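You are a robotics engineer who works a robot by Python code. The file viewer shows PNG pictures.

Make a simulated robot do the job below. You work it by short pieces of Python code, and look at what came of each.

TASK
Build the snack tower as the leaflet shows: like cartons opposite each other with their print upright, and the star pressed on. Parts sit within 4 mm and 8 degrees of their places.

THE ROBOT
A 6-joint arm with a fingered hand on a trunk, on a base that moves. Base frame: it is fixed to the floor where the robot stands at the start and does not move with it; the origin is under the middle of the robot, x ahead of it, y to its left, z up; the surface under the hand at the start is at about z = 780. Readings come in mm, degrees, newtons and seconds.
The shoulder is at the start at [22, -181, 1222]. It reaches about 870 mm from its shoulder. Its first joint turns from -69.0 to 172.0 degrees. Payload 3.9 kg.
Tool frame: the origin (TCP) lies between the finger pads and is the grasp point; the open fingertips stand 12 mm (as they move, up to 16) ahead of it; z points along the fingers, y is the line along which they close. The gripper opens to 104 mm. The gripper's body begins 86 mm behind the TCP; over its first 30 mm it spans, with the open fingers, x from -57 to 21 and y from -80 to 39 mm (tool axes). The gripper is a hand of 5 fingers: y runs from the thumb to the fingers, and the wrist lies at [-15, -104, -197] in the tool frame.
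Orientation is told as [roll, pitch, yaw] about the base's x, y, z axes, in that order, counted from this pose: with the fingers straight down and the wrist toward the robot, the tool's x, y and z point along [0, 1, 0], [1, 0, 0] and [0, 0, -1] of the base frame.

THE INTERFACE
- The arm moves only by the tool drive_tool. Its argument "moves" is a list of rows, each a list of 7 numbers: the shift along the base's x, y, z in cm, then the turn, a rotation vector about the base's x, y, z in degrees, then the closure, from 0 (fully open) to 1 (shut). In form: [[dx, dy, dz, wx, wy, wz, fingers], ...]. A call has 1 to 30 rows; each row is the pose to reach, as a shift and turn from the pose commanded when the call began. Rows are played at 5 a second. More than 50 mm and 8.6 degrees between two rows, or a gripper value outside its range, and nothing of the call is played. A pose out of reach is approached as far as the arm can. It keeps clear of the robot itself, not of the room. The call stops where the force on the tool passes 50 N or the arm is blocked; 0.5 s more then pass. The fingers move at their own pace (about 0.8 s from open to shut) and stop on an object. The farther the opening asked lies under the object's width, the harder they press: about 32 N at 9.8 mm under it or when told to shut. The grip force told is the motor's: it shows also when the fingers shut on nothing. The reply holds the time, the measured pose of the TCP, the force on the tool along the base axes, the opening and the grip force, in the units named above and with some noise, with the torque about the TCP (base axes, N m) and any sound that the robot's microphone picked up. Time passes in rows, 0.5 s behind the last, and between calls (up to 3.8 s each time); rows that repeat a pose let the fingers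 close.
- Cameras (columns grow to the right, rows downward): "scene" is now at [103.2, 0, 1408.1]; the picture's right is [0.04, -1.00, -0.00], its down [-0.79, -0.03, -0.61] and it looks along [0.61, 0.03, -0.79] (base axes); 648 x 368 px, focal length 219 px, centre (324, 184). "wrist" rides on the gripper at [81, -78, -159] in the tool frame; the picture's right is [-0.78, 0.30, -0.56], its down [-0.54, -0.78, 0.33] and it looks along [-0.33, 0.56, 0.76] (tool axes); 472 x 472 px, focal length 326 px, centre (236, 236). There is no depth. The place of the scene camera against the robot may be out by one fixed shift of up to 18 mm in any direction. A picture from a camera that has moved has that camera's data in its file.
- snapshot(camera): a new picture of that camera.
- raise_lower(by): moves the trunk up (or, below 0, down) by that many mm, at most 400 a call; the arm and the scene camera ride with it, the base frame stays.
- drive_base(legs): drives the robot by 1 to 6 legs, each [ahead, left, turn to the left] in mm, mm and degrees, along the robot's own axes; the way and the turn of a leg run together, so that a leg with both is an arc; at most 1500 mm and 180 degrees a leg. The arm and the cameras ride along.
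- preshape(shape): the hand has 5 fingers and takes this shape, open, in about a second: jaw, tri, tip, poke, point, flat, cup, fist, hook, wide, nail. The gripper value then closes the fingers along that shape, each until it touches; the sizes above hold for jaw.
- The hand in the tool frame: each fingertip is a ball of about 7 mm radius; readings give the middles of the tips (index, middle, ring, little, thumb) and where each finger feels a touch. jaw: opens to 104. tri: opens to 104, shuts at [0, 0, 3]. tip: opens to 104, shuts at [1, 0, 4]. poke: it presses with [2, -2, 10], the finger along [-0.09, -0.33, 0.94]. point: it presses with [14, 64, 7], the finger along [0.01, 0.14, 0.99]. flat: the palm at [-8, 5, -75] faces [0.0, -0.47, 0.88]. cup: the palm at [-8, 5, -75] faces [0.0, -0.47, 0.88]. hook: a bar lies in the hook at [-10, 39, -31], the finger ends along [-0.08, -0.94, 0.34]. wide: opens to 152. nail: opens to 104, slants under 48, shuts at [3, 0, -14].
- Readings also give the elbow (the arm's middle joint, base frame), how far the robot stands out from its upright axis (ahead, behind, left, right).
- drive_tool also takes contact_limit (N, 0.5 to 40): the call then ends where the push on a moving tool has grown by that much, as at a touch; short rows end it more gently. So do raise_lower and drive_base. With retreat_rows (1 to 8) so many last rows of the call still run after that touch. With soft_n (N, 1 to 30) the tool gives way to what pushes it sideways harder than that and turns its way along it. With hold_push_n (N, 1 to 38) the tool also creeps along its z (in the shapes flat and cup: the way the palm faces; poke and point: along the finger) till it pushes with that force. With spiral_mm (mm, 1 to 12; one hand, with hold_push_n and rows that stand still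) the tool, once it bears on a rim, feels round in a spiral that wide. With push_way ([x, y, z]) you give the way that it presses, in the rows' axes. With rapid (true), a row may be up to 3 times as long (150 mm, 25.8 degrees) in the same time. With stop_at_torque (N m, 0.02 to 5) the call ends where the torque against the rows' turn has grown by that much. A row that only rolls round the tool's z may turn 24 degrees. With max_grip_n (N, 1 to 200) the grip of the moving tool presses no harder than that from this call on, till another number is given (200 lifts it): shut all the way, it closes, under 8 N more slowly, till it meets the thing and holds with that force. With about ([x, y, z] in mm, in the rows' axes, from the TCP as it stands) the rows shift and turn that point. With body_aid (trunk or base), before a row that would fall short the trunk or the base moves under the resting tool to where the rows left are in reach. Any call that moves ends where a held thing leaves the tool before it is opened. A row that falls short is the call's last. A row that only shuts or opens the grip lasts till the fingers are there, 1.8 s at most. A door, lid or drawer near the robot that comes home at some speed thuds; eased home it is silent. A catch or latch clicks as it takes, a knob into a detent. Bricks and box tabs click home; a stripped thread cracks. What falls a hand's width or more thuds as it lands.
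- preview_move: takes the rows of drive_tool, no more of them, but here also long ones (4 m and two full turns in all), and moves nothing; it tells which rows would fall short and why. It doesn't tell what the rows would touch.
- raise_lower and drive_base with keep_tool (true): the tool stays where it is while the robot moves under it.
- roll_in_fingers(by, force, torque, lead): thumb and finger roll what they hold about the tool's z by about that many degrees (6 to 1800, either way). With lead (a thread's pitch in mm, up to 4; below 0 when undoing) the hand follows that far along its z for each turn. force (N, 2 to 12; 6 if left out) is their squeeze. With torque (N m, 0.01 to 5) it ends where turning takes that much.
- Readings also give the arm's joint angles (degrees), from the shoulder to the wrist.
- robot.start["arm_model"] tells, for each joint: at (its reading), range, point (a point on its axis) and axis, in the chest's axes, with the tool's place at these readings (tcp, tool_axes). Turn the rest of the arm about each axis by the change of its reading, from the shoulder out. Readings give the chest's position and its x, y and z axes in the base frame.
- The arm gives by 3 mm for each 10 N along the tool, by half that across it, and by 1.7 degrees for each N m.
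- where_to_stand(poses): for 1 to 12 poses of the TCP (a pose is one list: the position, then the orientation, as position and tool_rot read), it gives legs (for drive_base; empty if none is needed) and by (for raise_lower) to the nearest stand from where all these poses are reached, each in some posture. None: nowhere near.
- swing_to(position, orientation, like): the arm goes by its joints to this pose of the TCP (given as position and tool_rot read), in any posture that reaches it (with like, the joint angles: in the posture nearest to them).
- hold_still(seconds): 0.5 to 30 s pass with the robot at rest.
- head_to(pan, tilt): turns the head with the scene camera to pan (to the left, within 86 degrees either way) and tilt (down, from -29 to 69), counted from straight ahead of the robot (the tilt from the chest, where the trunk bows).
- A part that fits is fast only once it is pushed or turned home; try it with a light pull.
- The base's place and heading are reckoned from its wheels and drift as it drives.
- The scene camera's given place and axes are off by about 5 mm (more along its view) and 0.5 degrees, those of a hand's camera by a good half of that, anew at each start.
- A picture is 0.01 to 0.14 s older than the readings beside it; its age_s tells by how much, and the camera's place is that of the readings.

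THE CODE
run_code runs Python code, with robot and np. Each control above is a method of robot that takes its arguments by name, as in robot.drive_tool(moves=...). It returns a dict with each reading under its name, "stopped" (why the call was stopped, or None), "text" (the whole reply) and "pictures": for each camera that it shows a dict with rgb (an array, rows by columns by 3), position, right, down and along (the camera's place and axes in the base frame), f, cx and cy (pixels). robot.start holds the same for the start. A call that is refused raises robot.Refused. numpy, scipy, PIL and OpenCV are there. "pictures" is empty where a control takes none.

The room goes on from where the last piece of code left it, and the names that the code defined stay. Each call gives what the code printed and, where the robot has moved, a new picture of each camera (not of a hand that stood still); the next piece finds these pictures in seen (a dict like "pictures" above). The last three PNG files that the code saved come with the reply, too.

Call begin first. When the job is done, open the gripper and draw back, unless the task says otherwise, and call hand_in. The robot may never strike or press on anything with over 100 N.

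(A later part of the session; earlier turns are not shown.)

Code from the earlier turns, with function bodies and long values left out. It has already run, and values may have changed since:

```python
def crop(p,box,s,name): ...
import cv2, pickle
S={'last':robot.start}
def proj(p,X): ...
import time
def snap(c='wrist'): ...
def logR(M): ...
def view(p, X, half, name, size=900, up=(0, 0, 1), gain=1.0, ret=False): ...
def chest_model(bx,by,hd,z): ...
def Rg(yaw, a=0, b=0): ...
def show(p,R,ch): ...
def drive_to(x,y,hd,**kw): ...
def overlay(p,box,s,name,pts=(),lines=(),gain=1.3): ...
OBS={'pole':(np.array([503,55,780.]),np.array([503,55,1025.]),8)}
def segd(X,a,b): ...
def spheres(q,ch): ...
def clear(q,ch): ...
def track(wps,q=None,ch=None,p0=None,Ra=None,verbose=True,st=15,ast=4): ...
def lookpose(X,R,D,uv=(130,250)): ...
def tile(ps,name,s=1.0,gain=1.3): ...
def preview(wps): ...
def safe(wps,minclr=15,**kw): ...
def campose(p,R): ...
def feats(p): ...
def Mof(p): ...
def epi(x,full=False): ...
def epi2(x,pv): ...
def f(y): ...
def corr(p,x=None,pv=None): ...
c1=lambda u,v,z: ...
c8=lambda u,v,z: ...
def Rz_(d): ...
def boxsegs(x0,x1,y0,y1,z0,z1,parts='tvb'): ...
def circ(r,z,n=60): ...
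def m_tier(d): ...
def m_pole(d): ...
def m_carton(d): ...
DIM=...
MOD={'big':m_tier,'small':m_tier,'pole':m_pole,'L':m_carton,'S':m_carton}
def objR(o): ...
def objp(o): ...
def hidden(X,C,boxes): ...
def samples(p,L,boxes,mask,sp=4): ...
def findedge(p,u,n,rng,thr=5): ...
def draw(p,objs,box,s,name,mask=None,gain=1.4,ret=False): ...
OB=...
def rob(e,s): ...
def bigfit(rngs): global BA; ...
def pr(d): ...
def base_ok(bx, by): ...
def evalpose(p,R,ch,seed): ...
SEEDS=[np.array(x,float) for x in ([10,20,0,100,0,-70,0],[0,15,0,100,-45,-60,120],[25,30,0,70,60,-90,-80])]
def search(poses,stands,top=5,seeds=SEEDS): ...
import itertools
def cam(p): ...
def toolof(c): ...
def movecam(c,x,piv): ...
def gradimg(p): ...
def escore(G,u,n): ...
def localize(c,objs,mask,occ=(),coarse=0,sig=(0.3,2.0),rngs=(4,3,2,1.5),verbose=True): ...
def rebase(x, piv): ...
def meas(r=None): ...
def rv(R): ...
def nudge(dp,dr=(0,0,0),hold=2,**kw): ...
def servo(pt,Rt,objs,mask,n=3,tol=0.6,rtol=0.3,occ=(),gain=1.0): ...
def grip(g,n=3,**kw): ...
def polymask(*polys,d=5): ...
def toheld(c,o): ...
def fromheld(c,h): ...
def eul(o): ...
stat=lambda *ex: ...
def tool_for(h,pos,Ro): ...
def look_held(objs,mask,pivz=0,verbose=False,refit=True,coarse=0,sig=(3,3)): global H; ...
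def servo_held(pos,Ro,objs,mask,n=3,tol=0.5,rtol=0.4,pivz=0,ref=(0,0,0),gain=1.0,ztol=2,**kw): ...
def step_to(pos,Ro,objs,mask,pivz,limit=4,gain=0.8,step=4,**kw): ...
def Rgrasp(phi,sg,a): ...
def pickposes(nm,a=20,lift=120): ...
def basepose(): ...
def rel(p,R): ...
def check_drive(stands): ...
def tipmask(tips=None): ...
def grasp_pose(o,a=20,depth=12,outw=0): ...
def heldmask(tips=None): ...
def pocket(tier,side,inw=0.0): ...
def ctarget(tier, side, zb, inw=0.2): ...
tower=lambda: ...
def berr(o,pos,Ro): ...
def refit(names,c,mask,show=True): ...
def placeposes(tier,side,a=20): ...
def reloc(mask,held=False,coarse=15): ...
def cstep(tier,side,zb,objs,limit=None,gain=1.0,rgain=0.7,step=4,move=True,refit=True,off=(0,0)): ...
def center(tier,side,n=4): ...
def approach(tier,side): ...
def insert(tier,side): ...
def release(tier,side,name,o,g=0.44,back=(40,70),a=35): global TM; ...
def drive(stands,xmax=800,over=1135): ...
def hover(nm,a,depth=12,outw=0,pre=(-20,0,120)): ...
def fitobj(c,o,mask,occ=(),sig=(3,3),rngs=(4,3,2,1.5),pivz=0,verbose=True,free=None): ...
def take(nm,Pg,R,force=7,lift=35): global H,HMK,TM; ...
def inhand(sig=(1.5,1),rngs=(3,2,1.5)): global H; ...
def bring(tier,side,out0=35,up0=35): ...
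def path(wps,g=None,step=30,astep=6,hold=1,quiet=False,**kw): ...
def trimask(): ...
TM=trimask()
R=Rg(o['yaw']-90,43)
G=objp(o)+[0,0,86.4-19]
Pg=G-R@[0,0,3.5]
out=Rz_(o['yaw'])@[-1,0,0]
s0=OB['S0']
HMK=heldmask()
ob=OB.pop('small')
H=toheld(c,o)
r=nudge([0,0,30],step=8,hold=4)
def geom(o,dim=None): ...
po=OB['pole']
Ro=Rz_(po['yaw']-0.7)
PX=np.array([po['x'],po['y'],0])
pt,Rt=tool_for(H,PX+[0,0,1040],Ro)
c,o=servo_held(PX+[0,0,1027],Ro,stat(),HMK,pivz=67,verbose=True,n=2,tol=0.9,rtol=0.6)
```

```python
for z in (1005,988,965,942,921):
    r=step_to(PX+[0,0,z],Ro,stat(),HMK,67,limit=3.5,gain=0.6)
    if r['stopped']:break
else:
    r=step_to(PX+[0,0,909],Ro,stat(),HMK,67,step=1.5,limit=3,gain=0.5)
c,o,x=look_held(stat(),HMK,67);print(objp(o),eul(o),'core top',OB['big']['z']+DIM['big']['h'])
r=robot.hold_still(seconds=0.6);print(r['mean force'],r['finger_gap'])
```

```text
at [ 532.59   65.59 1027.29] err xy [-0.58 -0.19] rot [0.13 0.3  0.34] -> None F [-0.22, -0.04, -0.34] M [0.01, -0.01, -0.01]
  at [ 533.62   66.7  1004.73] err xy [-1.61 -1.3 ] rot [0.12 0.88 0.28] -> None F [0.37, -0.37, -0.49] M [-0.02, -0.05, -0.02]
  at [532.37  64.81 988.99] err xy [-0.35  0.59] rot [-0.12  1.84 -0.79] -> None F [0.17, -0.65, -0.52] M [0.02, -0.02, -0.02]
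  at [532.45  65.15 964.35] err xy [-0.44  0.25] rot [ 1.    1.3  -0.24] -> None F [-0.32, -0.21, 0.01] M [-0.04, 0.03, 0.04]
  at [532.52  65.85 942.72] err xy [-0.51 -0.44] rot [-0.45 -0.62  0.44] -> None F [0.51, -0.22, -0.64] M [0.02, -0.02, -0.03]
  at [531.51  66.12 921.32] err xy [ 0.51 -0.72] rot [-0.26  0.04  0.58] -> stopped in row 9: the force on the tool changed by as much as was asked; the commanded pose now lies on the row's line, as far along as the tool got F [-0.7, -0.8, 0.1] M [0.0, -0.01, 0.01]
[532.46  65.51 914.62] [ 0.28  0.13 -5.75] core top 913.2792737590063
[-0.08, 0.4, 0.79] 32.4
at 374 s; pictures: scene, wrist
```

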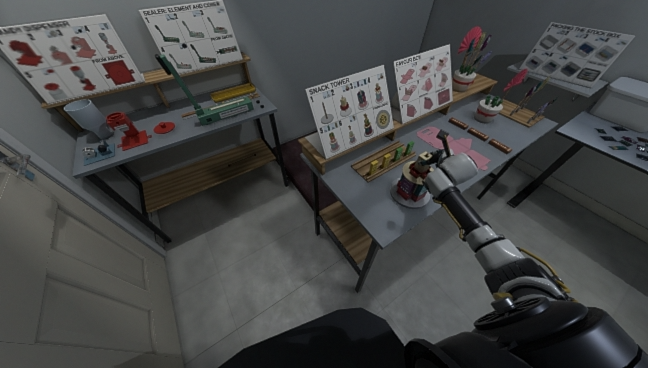

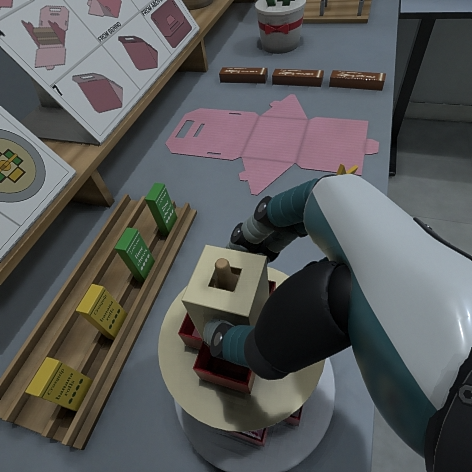

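```python
r=grip(0.5,3);r=grip(0.3,2);print(r['finger_gap']);TM=trimask()
OB['small']=dict(m='small',x=o['x'],y=o['y'],z=914.0,yaw=eul(o)[2])
out=Rz_(po['yaw'])@[-1,0,0]
safe([(S['p']+12*out+[0,0,45],S['R']),(S['p']+35*out+[0,40,70],S['R'])],step=15)
c,x,piv=localize(cam(snap()),stat(),TM);refit(['small','pole','big'],c,TM)
draw(c,stat(),(50,200,300,472),4,'a.png',TM,gain=1.5);
def placeposes(tier,side,a=20):
    P,phi=pocket(tier,side);R=Rgrasp(phi,1,a);h=72;return [(P+[0,0,h],R),(P+[0,0,h+75],R)]
t0=time.time()
LS=list(itertools.product([300,400,500,600,700,780,860],[670,730,790],[-75,-60,-45,-30,-15],[1350]))
FS=list(itertools.product([-60,0,60],[60,130,200,270,340,410],[-10,0,10,20,30,45],[1350]))
a=22
for n in('S0','S2'): print('pick',n);search(pickposes(n,a),LS,top=2,seeds=SEEDS[:1])
for n in('S1','S3'): print('pick',n);search(pickposes(n,a),LS,top=2,seeds=SEEDS[:1]);search(pickposes(n,a),FS,top=2,seeds=SEEDS[1:2])
print('front');search(placeposes('small','front',a),LS,top=3,seeds=SEEDS[:1])
print('left');search(placeposes('small','left',a),LS,top=3,seeds=SEEDS[1:2]);search(placeposes('small','left',32),LS,top=3,seeds=SEEDS[1:2])
print('right');search(placeposes('small','right',a),FS,top=3,seeds=SEEDS[:1])
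print('back');search(placeposes('small','back',a),FS,top=3,seeds=SEEDS[2:])
print(time.time()-t0)
```

```text
73.8
stop: None | p [492.5, 107.8, 1053.3] rot [42.6, -0.1, -95.6] F [0.0, -0.2, 1.0] M [0.0, 0.0, -0.02] gap 73.9 grip 0.0 q [-24.8, 75.3, 0.0, 102.4, 10.4, -43.8, 140.0]
  loc rot [-0.13 -0.15  0.09] shift [1.49 0.88 0.07] n 408 med 0.16 in 0.82
small [532.47  65.58 914.11] [ 0.02 -0.01 -5.41] moved [0.   0.06 0.11]
pole [532.32  65.63 780.84] [-0.01 -0.04 -4.78] moved [ 0.3   0.23 -0.36]
big [531.64  66.04 796.99] [ 0.   -0.   -7.24] moved [-0.1   0.43 -0.01]
pick S0
43.6 (500, 790, -30, 1350) [[13, 24, 70, -3, -49, 75], [13, 33, 92, 6, -71, 74]]
39.7 (400, 790, -15, 1350) [[11, 32, 65, -3, -50, 90], [7, 44, 88, 10, -71, 90]]
pick S2
17.3 (700, 670, -60, 1350) [[29, 15, 55, 13, -43, 33], [29, 19, 79, 14, -66, 38]]
17.3 (600, 730, -30, 1350) [[14, 39, 55, 20, -37, 61], [5, 54, 81, 29, -54, 73]]
pick S1
40.9 (500, 730, -30, 1350) [[15, 26, 66, 0, -47, 73], [14, 35, 89, 9, -69, 73]]
40.5 (780, 670, -60, 1350) [[7, 23, 83, 18, -48, 42], [7, 33, 103, 23, -68, 50]]
23.4 (60, 410, 20, 1350) [[25, 23, 48, -22, -69, 120], [24, 29, 74, -14, -91, 110]]
20.6 (60, 340, 20, 1350) [[26, 16, 51, -28, -74, 123], [27, 20, 75, -23, -94, 110]]
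pick S3
19.0 (600, 670, -30, 1350) [[19, 39, 47, 24, -34, 54], [9, 53, 75, 31, -53, 68]]
9.3 (700, 670, -45, 1350) [[34, 32, 36, 30, -34, 29], [25, 41, 68, 30, -56, 44]]
front
41.6 (600, 790, -60, 1350) [[24, 32, 80, 27, -63, 38], [27, 35, 88, 30, -73, 41]]
41.5 (780, 730, -75, 1350) [[24, 36, 79, 43, -64, 20], [28, 40, 86, 45, -73, 25]]
37.9 (300, 790, -30, 1350) [[18, 35, 81, 9, -66, 71], [22, 39, 89, 14, -77, 70]]
left
22.2 (860, 790, -75, 1350) [[44, 15, 47, -30, -81, 111], [47, 16, 56, -29, -90, 104]]
20.5 (780, 790, -75, 1350) [[45, 7, 46, -37, -84, 115], [48, 7, 55, -36, -93, 107]]
14.7 (860, 730, -75, 1350) [[30, 16, 71, -27, -91, 108], [35, 18, 78, -26, -100, 101]]
29.3 (860, 790, -75, 1350) [[36, 15, 57, -32, -76, 117], [39, 16, 66, -30, -86, 110]]
20.9 (860, 730, -75, 1350) [[24, 16, 77, -29, -84, 115], [28, 18, 85, -28, -94, 108]]
19.9 (780, 790, -75, 1350) [[38, 6, 55, -40, -79, 121], [41, 7, 64, -39, -88, 113]]
right
38.4 (0, 410, 0, 1350) [[17, 37, 91, 52, -68, 13], [20, 42, 98, 55, -75, 20]]
36.3 (-60, 340, 10, 1350) [[14, 39, 92, 46, -64, 24], [17, 45, 99, 50, -72, 30]]
36.2 (-60, 410, 0, 1350) [[31, 29, 74, 46, -70, 4], [35, 32, 82, 47, -79, 11]]
back
18.7 (-60, 60, 45, 1350) [[26, 48, 69, 85, -93, -43], [28, 54, 77, 91, -96, -34]]
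18.5 (60, 130, 30, 1350) [[14, 43, 97, 85, -95, -34], [18, 50, 103, 94, -97, -25]]
17.5 (60, 200, 30, 1350) [[7, 56, 94, 97, -89, -41], [8, 66, 100, 108, -87, -35]]
8.773974895477295
at 379 s; pictures: scene, wrist, a.png
```

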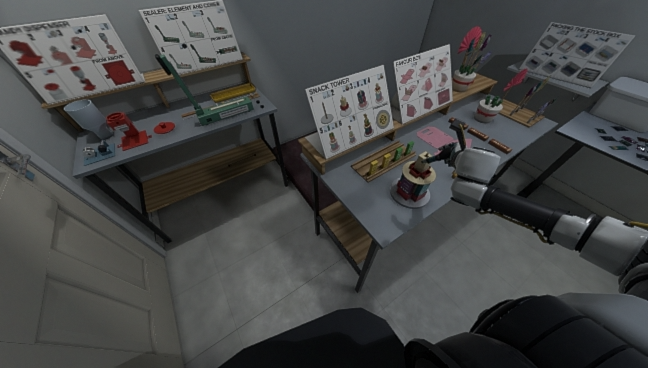

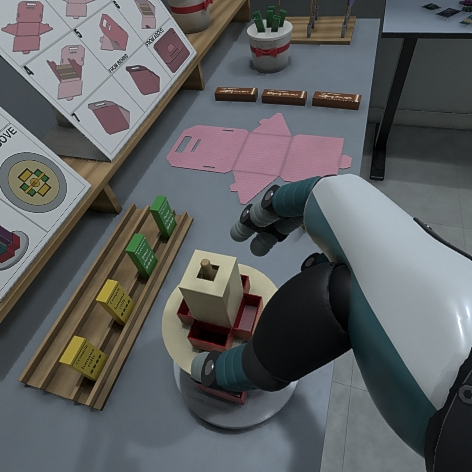

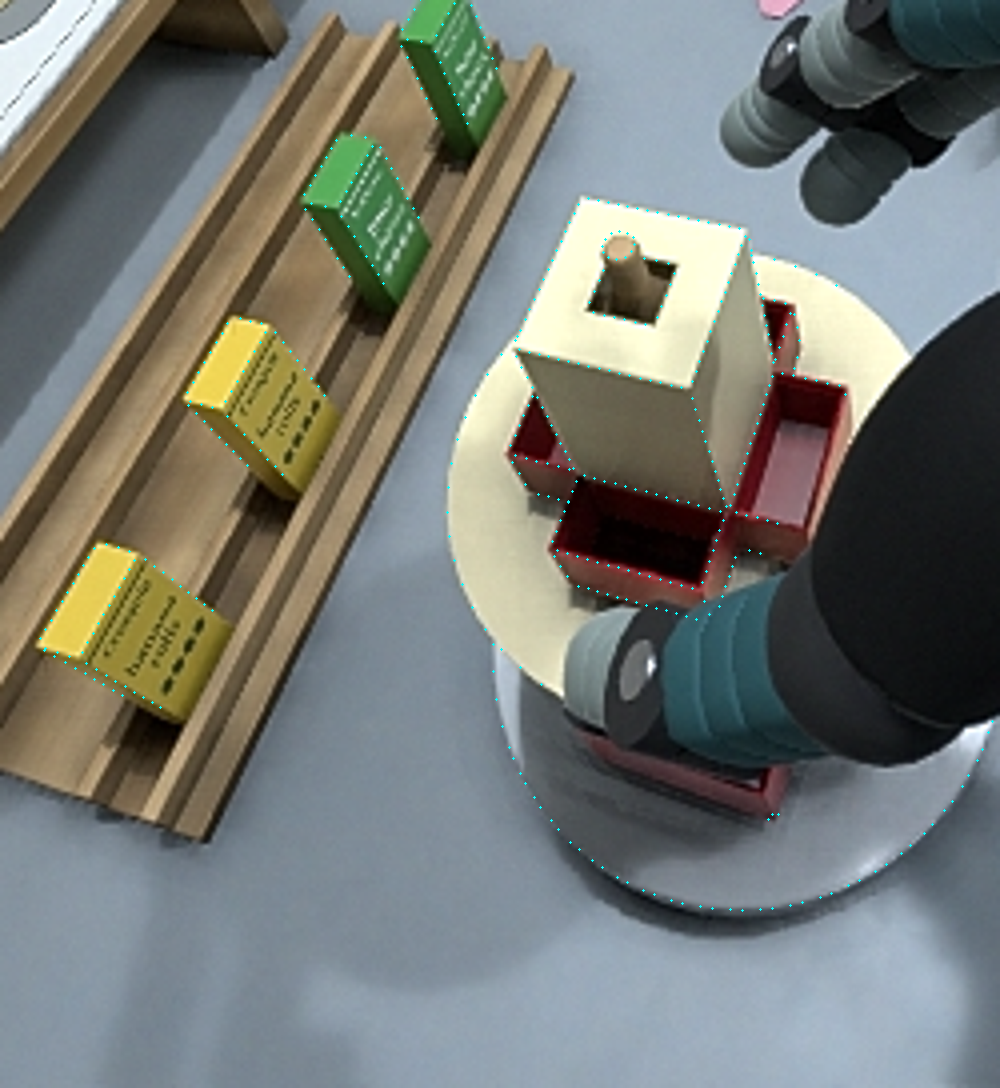

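```python
def setobs():
    P=objp(OB['pole'])*[1,1,0]
    OBS['pole']=(P+[0,0,780],P+[0,0,1017],8);OBS['tower']=(P+[0,0,800],P+[0,0,865],70);OBS['top']=(P+[0,0,930],P+[0,0,975],40)
_rebase=rebase
def rebase(x,piv): _rebase(x,piv);setobs()
setobs()
safe([([560,200,1070],Rg(-85,30)),([590,230,1070],Rg(-85,20))],step=20)
r=robot.preshape(shape='tip');S['last']=r
r=grip(0.62,3);print(r['fingertips'],r['finger_gap']);TM=tipmask()
bx,by,h=basepose()
drive([(bx,by,-28),(420,785,-28)],xmax=830,over=1065)
c=reloc(TM)
Pg,R=hover('S0',20,depth=11,outw=0.8)
```

```text
stop: None | p [589.1, 231.1, 1071.4] rot [20.0, 0.0, -84.8] F [-0.1, -0.6, -0.1] M [0.05, -0.03, 0.01] gap 73.9 grip 0.0 q [21.2, 24.1, 0.0, 104.8, -2.3, -93.6, 69.1]
[[0.0, 27.0, 3.8], [-8.8, -3.6, -47.0], [-24.9, -7.4, -54.6], [-36.3, -8.2, -62.2], [-0.8, -28.1, 3.2]] 38.0
drive clr 165 pole base ok True tcp x max 687 min dist pole 124.0 z 1076.0
stop: None | p [680.4, 178.5, 1071.0] rot [20.1, 0.0, -92.9] F [0.1, -0.1, 0.5] M [-0.01, 0.0, -0.01] gap 37.9 grip 0.2 q [21.2, 24.1, 0.0, 104.8, -2.2, -93.5, 69.2]
base [416.9, 788.3, -27.7]
  loc rot [ 0.04  0.06 -0.01] shift [-0.73  0.88  0.21] n 140 med 0.18 in 0.88
  loc rot [ 0.04  0.07 -0.  ] shift [0.01 0.01 0.22] n 140 med 0.18 in 0.88
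stop: None | p [710.8, 116.0, 890.8] rot [19.8, -0.1, -94.8] F [1.3, 0.1, 0.1] M [0.0, 0.0, 0.02] gap 37.9 grip 0.0 q [24.5, 18.5, 0.0, 64.4, -10.3, -57.2, 74.1]
  servo err [-4.25 -1.19 -2.86] [-0.13 -0.13 -0.07] | loc [-0.04  0.03  0.01  0.92  0.38  1.31]
  servo err [-0.52 -0.28  0.17] [-0.09 -0.12 -0.04] | loc [-0.02 -0.05  0.16  1.89 -0.17  2.17]
  obj rot [-0.   -0.09  0.06] shift [-0.07 -0.15 -0.54] sd [0.29 0.24 0.46 0.16 0.41 0.87] n 62 med 0.2 in 0.69
[-0.07 -0.15 -0.54] [ 0.01 -0.09 -4.73]
at 392 s; pictures: scene, wrist, a.png
```

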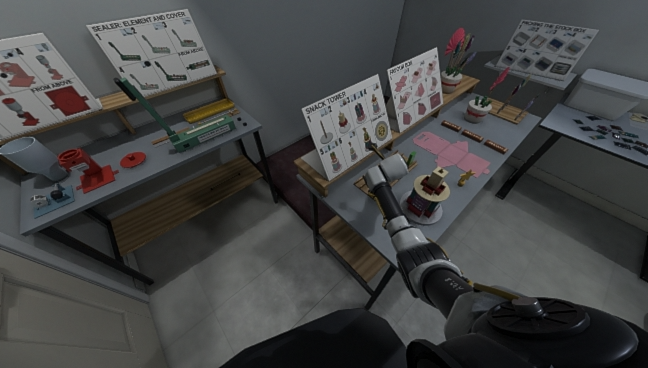

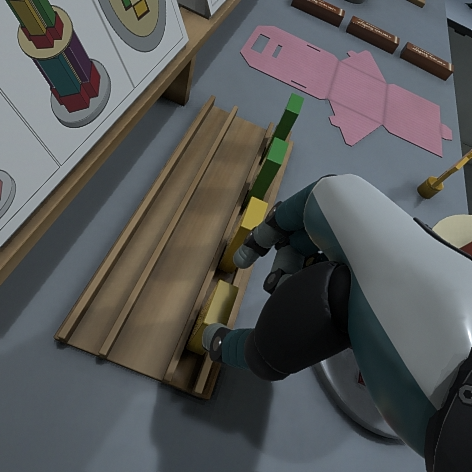

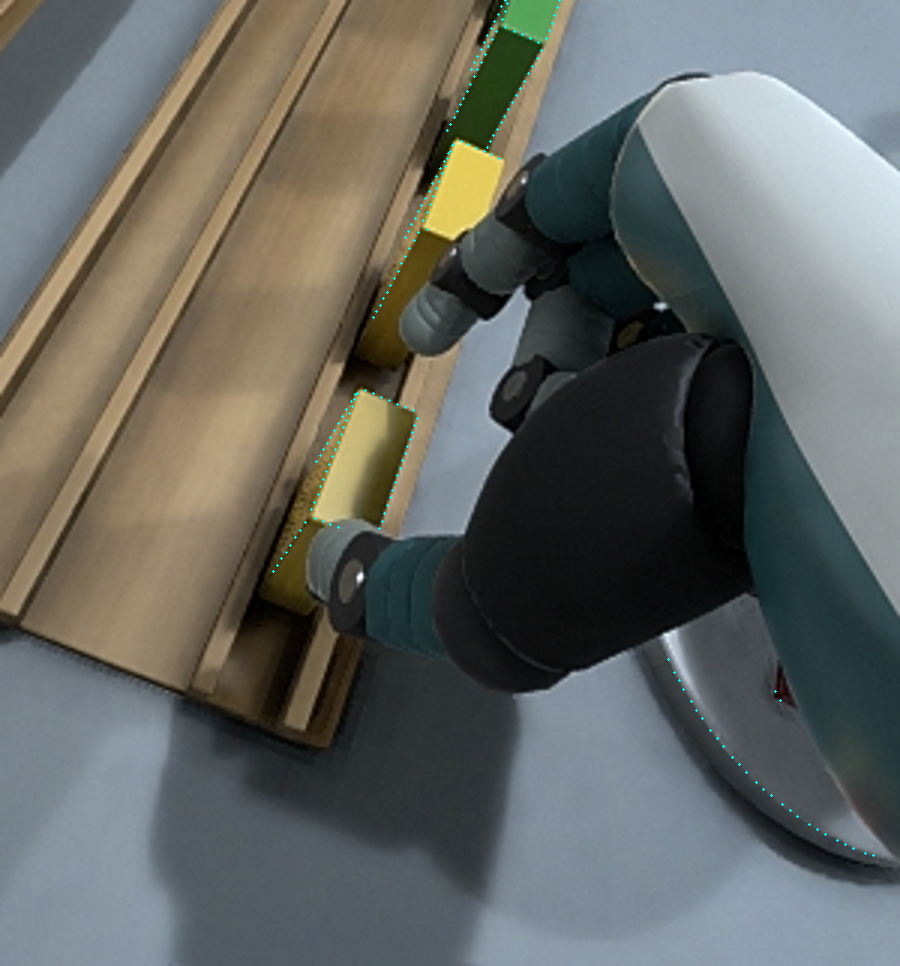

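```python
def take(nm,Pg,R,force=7,lift=35):
    global H,HMK,TM
    r=nudge([0,0,-30],step=5,contact_limit=2.5,quiet=True);assert not r['stopped']
    c=servo(Pg,R,stat(),TM,n=2,tol=1.0,rtol=0.8,gain=0.8)
    r=grip(1.0,4,max_grip_n=force);print('gap',r['finger_gap'],r['grip_force'],r.get('touch'),r.get('mean force'))
    HMK=heldmask()
    c,x,piv=localize(cam(snap()),stat(),tipmask());ob=OB.pop(nm)
    o=fitobj(c,ob,HMK,occ=stat(),sig=(.7,.7,1.5,2,2,1),pivz=-12);H=toheld(c,o);print(objp(o),eul(o),H['t'])
    r=nudge([0,0,lift],step=6,hold=4,quiet=True);print('weight',r.get('mean force'))
    inhand()
def inhand(sig=(1.5,1),rngs=(3,2,1.5)):
    global H
    c=cam(snap());o=fitobj(c,fromheld(c,H),HMK,pivz=-12,sig=sig,rngs=rngs);H=toheld(c,o);print('in hand',H['t'],eul(o))
    draw(c,[o],(150,210,300,410) if H['m']=='L' else (170,240,280,380),5 if H['m']=='L' else 7,'a.png',HMK,gain=1.6)
take('S0',Pg,R,force=6)
```

```text
servo err [0.66 2.03 0.3 ] [ 0.12 -0.03 -0.07] | loc [-0.31 -0.13  0.15  0.83 -0.3  -0.15]
  servo err [ 0.91 -0.41  0.23] [ 0.12 -0.04 -0.08] | loc [-0.21 -0.11  0.02  0.63 -0.38  0.09]
gap 27.9 5.9 [[-0.4, 15.3, 3.5], None, None, None, [-0.3, -15.8, 3.2]] [-0.12, 0.01, 0.01]
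  loc rot [-0.17 -0.08 -0.04] shift [ 0.85 -0.49  0.22] n 239 med 0.2 in 0.8
  obj rot [0.36 0.14 0.4 ] shift [-0.24 -1.24 -0.61] sd [0.58 0.31 0.34 0.15 0.43 0.79] n 80 med 0.17 in 0.72
[710.76 113.03 867.32] [ 0.35  0.17 -4.38] [ 5.17  1.44 -5.98]
weight [-0.3, -0.14, -0.39]
  obj rot [-0.04  0.   -0.15] shift [-0.11 -0.07 -0.32] sd [0.8  0.28 0.32 0.15 0.45 0.76] n 80 med 0.16 in 0.84
in hand [ 4.96  1.51 -5.72] [ 0.43  0.23 -4.65]
at 398 s; pictures: scene, wrist, a.png
```

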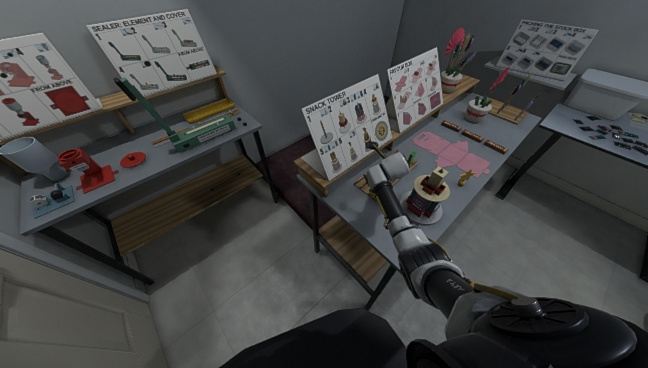

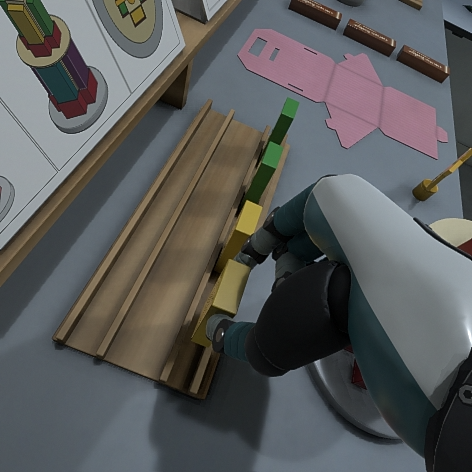

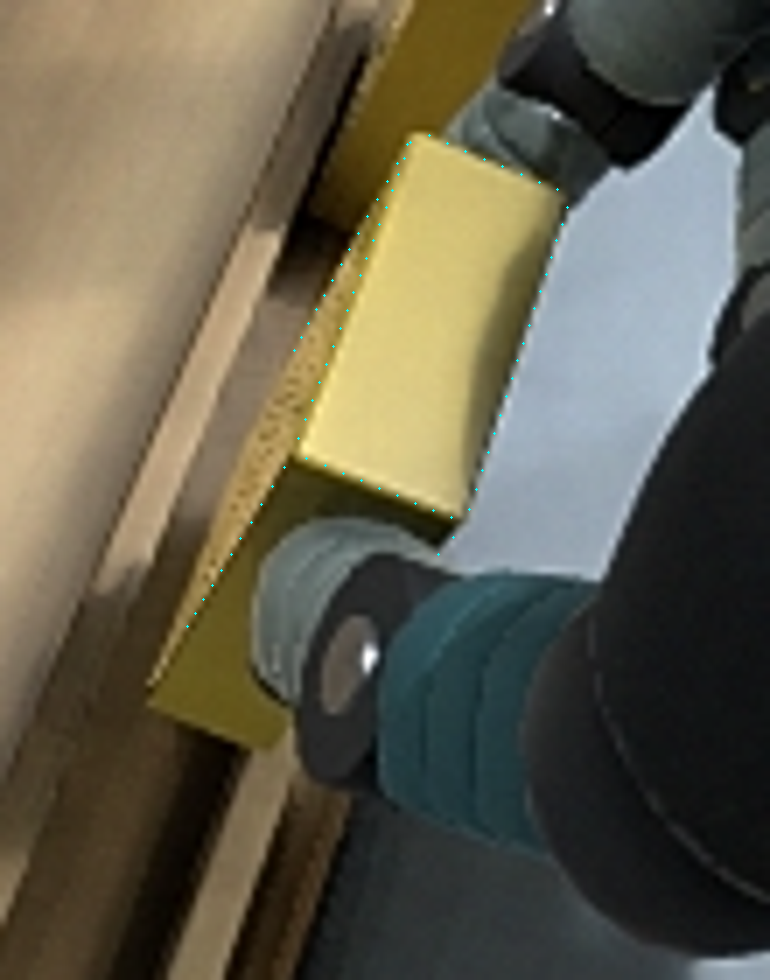

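```python
DIM['S']['vis']=1.0
safe([(np.r_[S['p'][:2],1000],S['R']),([640,190,1075],S['R'])],step=22)
inhand()
drive([(290,790,basepose()[2])],xmax=830)
c=reloc(HMK,True)
pos,Ro=ctarget('small','front',DIM['small']['ph']+30);pt,Rt=tool_for(H,pos,Ro)
safe([([pt[0]-35,pt[1]+60,1075],Rt)],step=18)
bring('small','front',out0=28,up0=25)
inhand(sig=(.7,.7),rngs=(2,1.5))
```

```text
stop: None | p [641.0, 191.3, 1075.0] rot [20.3, 0.0, -94.9] F [0.1, -0.3, 0.4] M [0.04, 0.01, -0.03] gap 28.4 grip 6.1 q [13.6, 31.1, 0.0, 114.0, 2.9, -96.7, 76.3]
  obj rot [ 0.77 -0.14 -0.79] shift [-0.24  0.16  0.09] sd [0.2  0.14 0.31 0.11 0.31 0.69] n 110 med 0.19 in 0.79
in hand [ 4.73  1.54 -5.89] [ 1.55 -0.25 -5.45]
drive clr 175 top base ok True tcp x max 647 min dist pole 133.0 z 1079.0
stop: None | p [511.5, 188.5, 1075.7] rot [20.3, 0.1, -95.0] F [0.0, -0.7, 0.1] M [0.0, -0.02, -0.02] gap 28.4 grip 6.1 q [13.6, 31.1, 0.0, 114.0, 2.9, -96.7, 76.3]
base [288.4, 789.7, -27.6]
  loc rot [-0.24  0.04  0.04] shift [ 1.83 -1.02 -0.68] n 408 med 0.18 in 0.87
  loc rot [-0.23  0.03 -0.  ] shift [-0.   -0.03 -0.7 ] n 409 med 0.17 in 0.88
stop: None | p [463.4, 133.8, 1075.7] rot [19.7, -1.0, -94.9] F [-0.1, -1.3, -0.1] M [-0.01, -0.04, -0.01] gap 27.4 grip 5.9 q [3.8, 52.4, 0.0, 112.3, 19.1, -85.1, 87.9]
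stop: None | p [494.0, 71.0, 1037.9] rot [20.0, -1.0, -94.9] F [-0.8, 0.4, -0.1] M [0.01, 0.01, -0.02] gap 27.7 grip 6.2 q [17.4, 40.5, 0.0, 91.1, 11.9, -76.7, 73.1]
  loc rot [-0.12 -0.04 -0.02] shift [2.72 0.29 0.77] n 495 med 0.2 in 0.78
tier moved [0.05 0.07 0.26] 0.07055055105987229
  obj rot [-0.44  0.23  0.35] shift [ 0.   -0.09  0.01] sd [0.2  0.12 0.29 0.1  0.25 0.53] n 109 med 0.18 in 0.86
in hand [ 4.78  1.54 -5.88] [-0.14  0.22 -4.97]
at 406 s; pictures: scene, wrist, a.png
```

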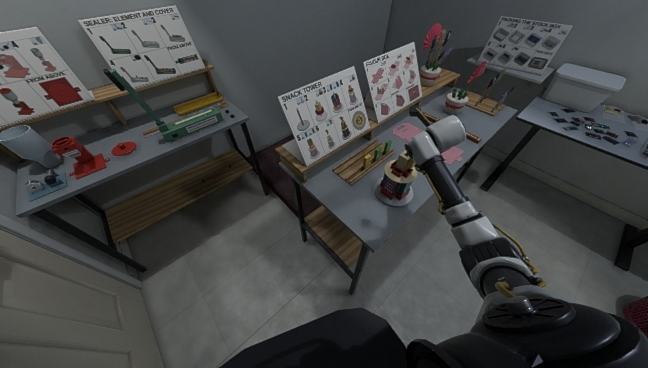

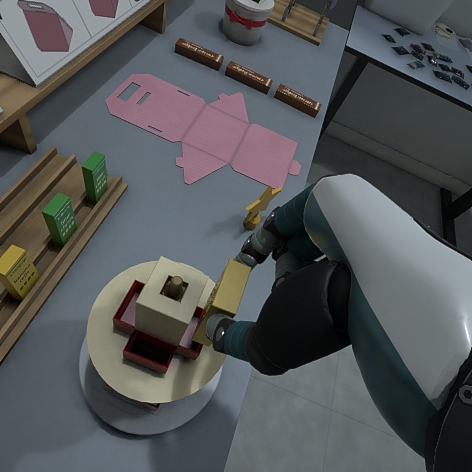

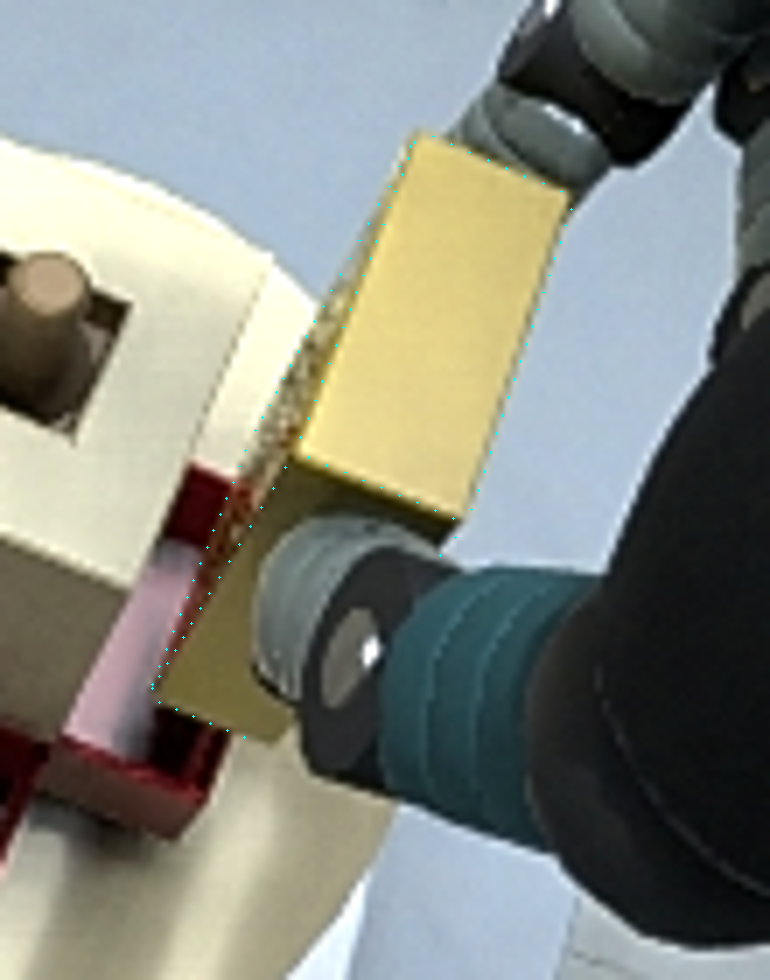

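```python
def approach(tier,side):
    rim=DIM[tier]['ph']
    for zb,g in ((rim+20,0.75),(rim+11,0.8),(rim+5,0.7)):
        r=cstep(tier,side,zb,stat(),limit=2.5,gain=g,refit=False);assert not r['stopped']
    c,o,e=center(tier,side)
    draw(c,stat()+[o],(150,250,270,380),7.5,'a.png',HMK,gain=1.3);return e
e=approach('small','front')
```

```text
bottom err (in,along,z) [ 5.43 -1.87 -6.52] rot [ 0.25 -0.18 -0.45] -> None F [0.01, 0.1, -0.38]
  bottom err (in,along,z) [ 1.59 -0.24 -9.35] rot [ 0.25 -0.18  0.11] -> None F [0.15, 0.02, -0.32]
  bottom err (in,along,z) [ 1.35 -1.75 -5.79] rot [-0.21  0.07  0.08] -> None F [-0.21, 0.14, -0.27]
  bottom err (in,along,z) [-0.56 -1.35 -2.08] rot [-0.21  0.12  0.07] 
  bottom err (in,along,z) [-0.56 -1.35 -2.06] rot [-0.21  0.12  0.07] -> None F [-0.13, -0.21, -0.15]
  bottom err (in,along,z) [ 0.59  0.26 -0.69] rot [ 0.1  -0.25 -0.43]
at 411 s; pictures: scene, wrist, a.png
```

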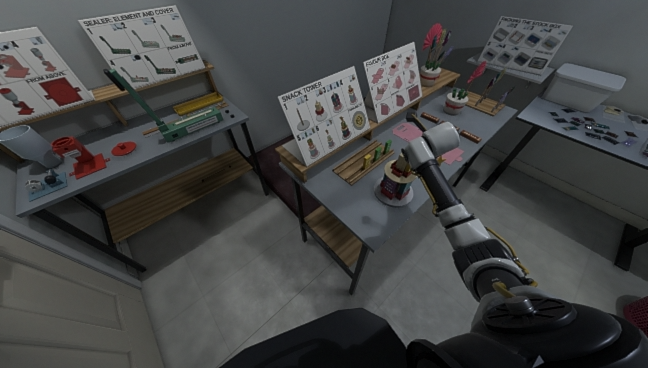

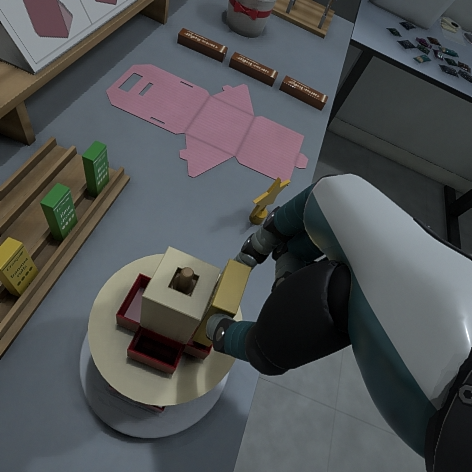

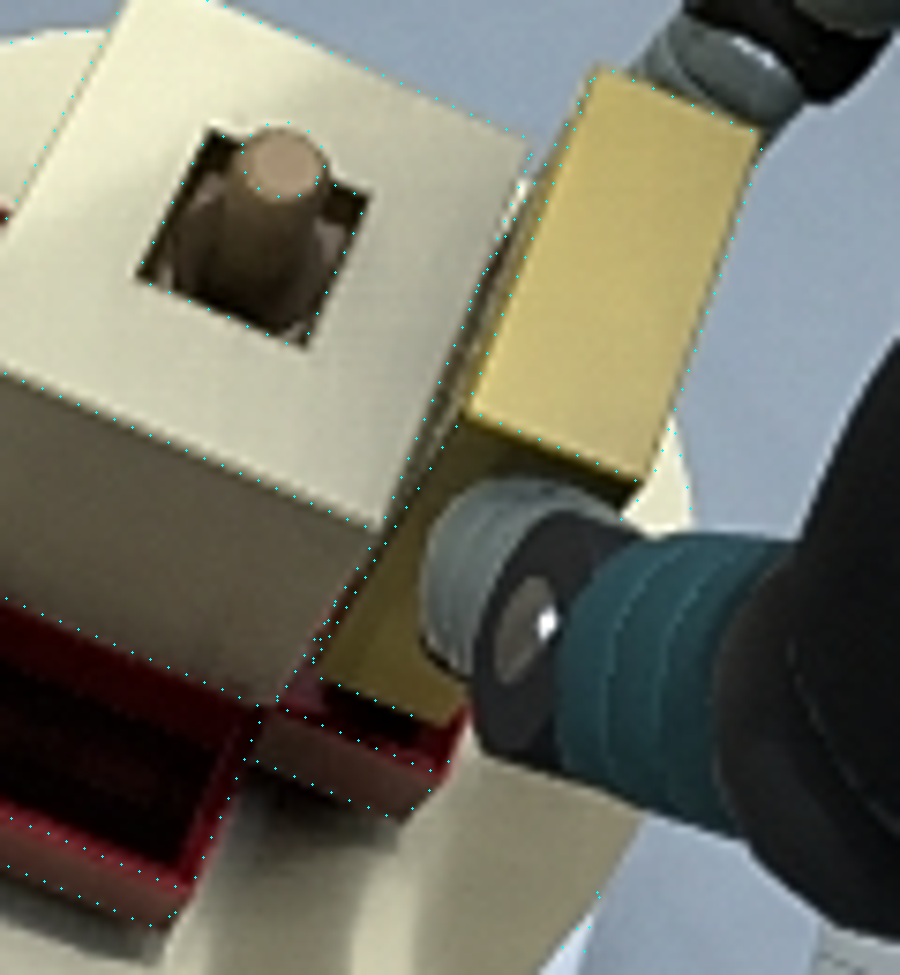

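```python
def insert(tier,side,off=(0,0),gain=0.4):
    rim=DIM[tier]['ph']
    r=cstep(tier,side,rim-6,stat(),limit=2,gain=gain,rgain=0.3,step=2,refit=False,off=off)
    if not r['stopped']: r=cstep(tier,side,9,stat(),limit=2.2,gain=0.4,rgain=0.3,step=3,refit=False,off=off)
    if not r['stopped']: r=cstep(tier,side,-2,stat(),limit=2.2,gain=0.4,rgain=0.3,step=1.2,refit=False,off=off)
    c,o,e,er=cstep(tier,side,3,stat(),move=False,refit=False);print('top',objp(o),'rel',o['z']-OB[tier]['z'])
    print('F',robot.hold_still(seconds=0.6)['mean force'])
    draw(c,stat()+[o],(150,250,270,380),7.5,'a.png',HMK,gain=1.3);return o
o=insert('small','front',off=(0.5,0),gain=0.8)
```

```text
bottom err (in,along,z) [  1.09   0.26 -10.68] rot [ 0.1  -0.25 -0.43] -> None F [-0.1, 0.43, -0.07]
  bottom err (in,along,z) [  0.59   2.5  -11.21] rot [0.34 0.07 0.16] -> None F [0.0, 0.07, -0.09]
  bottom err (in,along,z) [  0.7    1.69 -10.78] rot [0.37 0.07 0.15] -> stopped in row 8: the force on the tool changed by as much as was asked; the commanded pose now lies on the row's line, as far along as the tool got F [-0.3, 1.0, 1.4]
  bottom err (in,along,z) [-0.91  1.49  1.08] rot [0.33 0.22 0.07] 
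top [504.6   67.18 994.42] rel 80.41829652118156
F [-0.25, 0.1, 0.41]
at 417 s; pictures: scene, wrist, a.png
```

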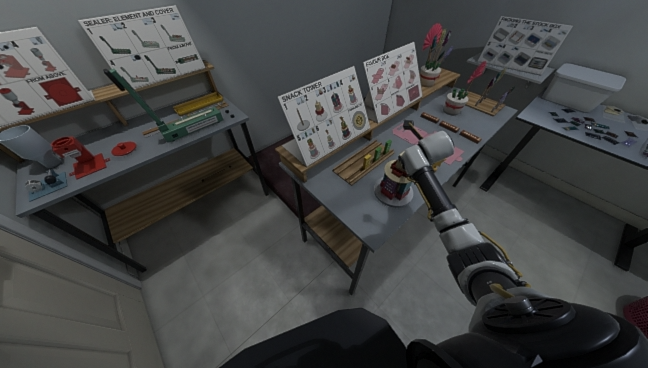

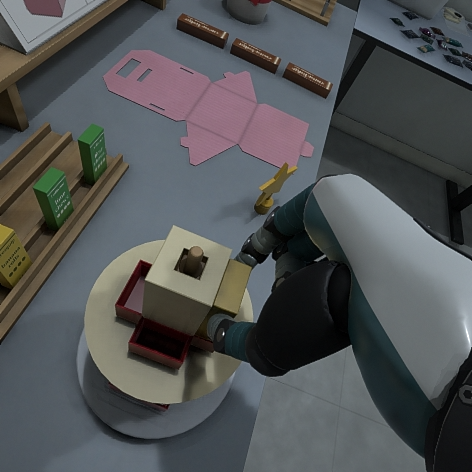

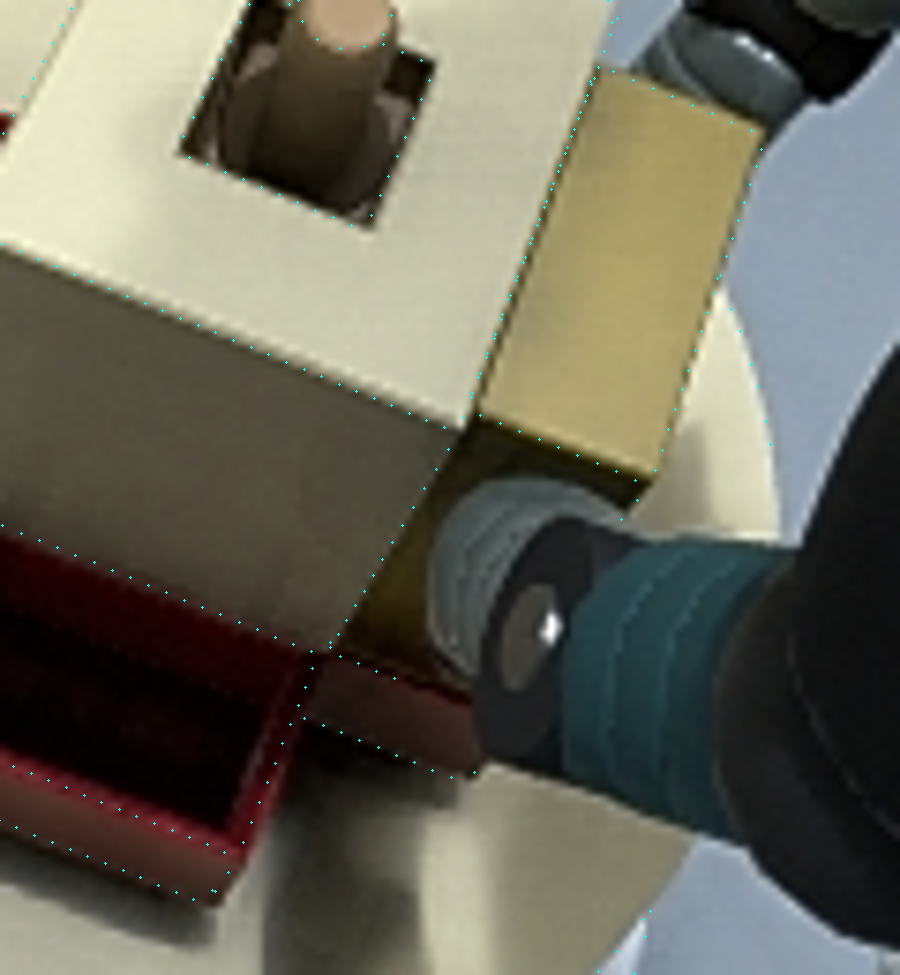

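```python
c=release('small','front','sF',o,g=0.6,back=(15,60),a=28)
draw(c,stat(),(80,220,280,440),4.5,'a.png',TM,gain=1.3);print(pr(OB['pole']))
```

```text
gap 41.8
stop: None | p [484.1, 70.7, 1048.8] rot [27.9, 0.2, -94.7] F [0.5, -0.1, 1.0] M [0.01, -0.02, 0.03] gap 41.9 grip 0.0 q [8.8, 49.4, 0.0, 96.4, 20.7, -68.4, 84.0]
  loc rot [-0.09 -0.1   0.12] shift [0.8  2.76 0.48] n 467 med 0.21 in 0.78
small [531.43  65.78 914.42] [ 0.04 -0.04 -4.71] moved [0.13 0.1  0.42]
sF [504.31  67.53 995.07] [-0.26 -0.25 -4.86] moved [ 0.43 -0.76  0.65]
{'x': 531.15, 'y': 65.74, 'z': 781.2, 'yaw': -4.8}
at 421 s; pictures: scene, wrist, a.png
```

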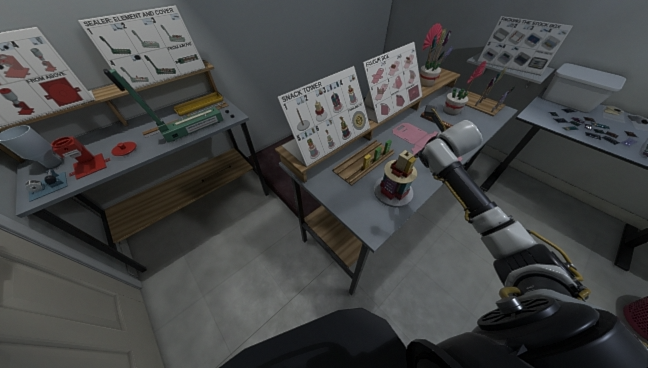

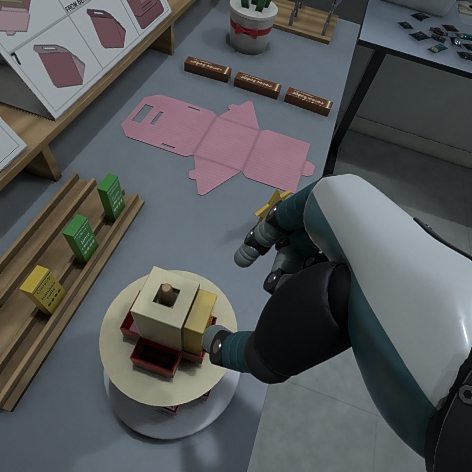

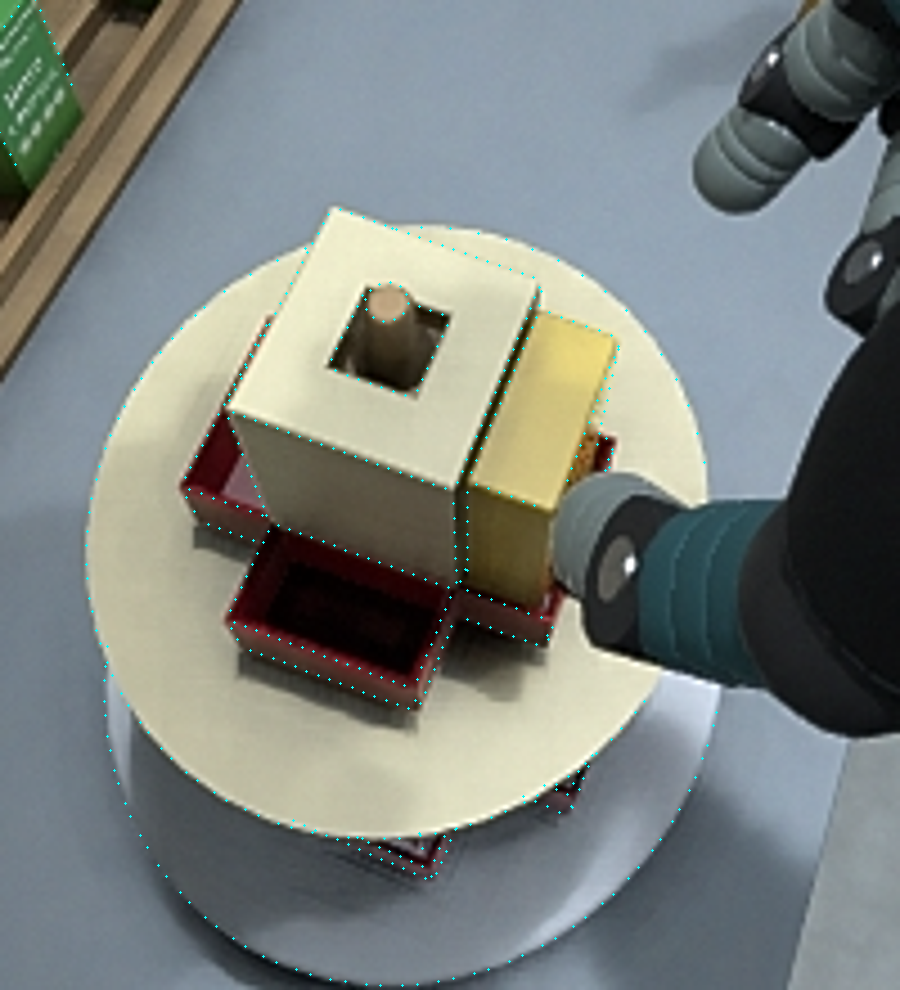

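```python
res=search(pickposes('S2',22,200),list(itertools.product([600,650,700,750],[665,700],[-55,-48,-42,-36,-30],[1350])),top=3,seeds=SEEDS[:1]);st=res[0][1]
safe([([480,120,1085],Rg(-90,22))])
r=grip(0.62,2);TM=tipmask()
bx,by,h=basepose()
drive([(bx,by,st[2]),st[:3]],xmax=830,over=1065)
c=reloc(TM)
Pg,R=hover('S2',22,depth=11,outw=0.5,pre=(-5,0,190))
```

```text
1.4 (650, 665, -55, 1350) [[27, 15, 58, 8, -44, 42], [32, 21, 89, 12, -79, 45]]
1.4 (600, 700, -48, 1350) [[33, 18, 46, 7, -39, 46], [35, 25, 80, 12, -76, 48]]
1.4 (750, 665, -55, 1350) [[18, 26, 66, 23, -44, 38], [21, 40, 95, 30, -74, 50]]
stop: None | p [477.5, 121.7, 1086.0] rot [22.1, 0.5, -89.7] F [-0.4, 0.3, 0.9] M [0.03, 0.03, -0.03] gap 41.9 grip 0.0 q [4.9, 56.4, 0.0, 109.9, 26.7, -78.9, 85.3]
drive clr 133 pole base ok True tcp x max 521 min dist pole 76.0 z 1092.0
stop: None | p [501.7, -20.2, 1085.8] rot [21.8, 0.4, -117.6] F [-0.4, 0.5, -0.1] M [-0.04, 0.01, 0.01] gap 39.0 grip 0.2 q [5.0, 56.1, 0.0, 109.8, 26.3, -79.2, 84.9]
base [643.9, 655.6, -55.7]
  loc rot [-0.06 -0.05  0.16] shift [ 6.48 -0.19 -0.7 ] n 338 med 0.16 in 0.86
  loc rot [-0.06 -0.04  0.  ] shift [ 0.02 -0.   -0.68] n 337 med 0.16 in 0.86
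stop: None | p [691.5, -43.0, 893.8] rot [22.1, -0.2, -94.7] F [0.4, -0.1, -1.1] M [0.0, -0.01, -0.03] gap 39.0 grip 0.1 q [24.2, 14.5, 0.0, 69.9, 6.5, -52.6, 43.6]
  servo err [-2.74  0.56 -4.02] [-0.21  0.32  0.02] | loc [ 0.2  -0.19  0.16 -1.64 -0.02  1.65]
  servo err [ 1.51 -0.27 -0.35] [-0.03 -0.29  0.08] | loc [-0.05 -0.07 -0.03 -1.54 -0.82  2.17]
  servo err [ 0.64  0.04 -0.38] [-0.06 -0.3   0.07] | loc [ 0.03 -0.04  0.12 -1.66 -0.66  0.95]
  obj rot [-0.03 -0.22 -0.92] shift [-0.42 -0.1  -0.38] sd [0.3  0.26 0.56 0.14 0.45 0.9 ] n 56 med 0.33 in 0.71
[-0.42 -0.1  -0.38] [-0.01 -0.22 -5.59]
at 434 s; pictures: scene, wrist, a.png
```

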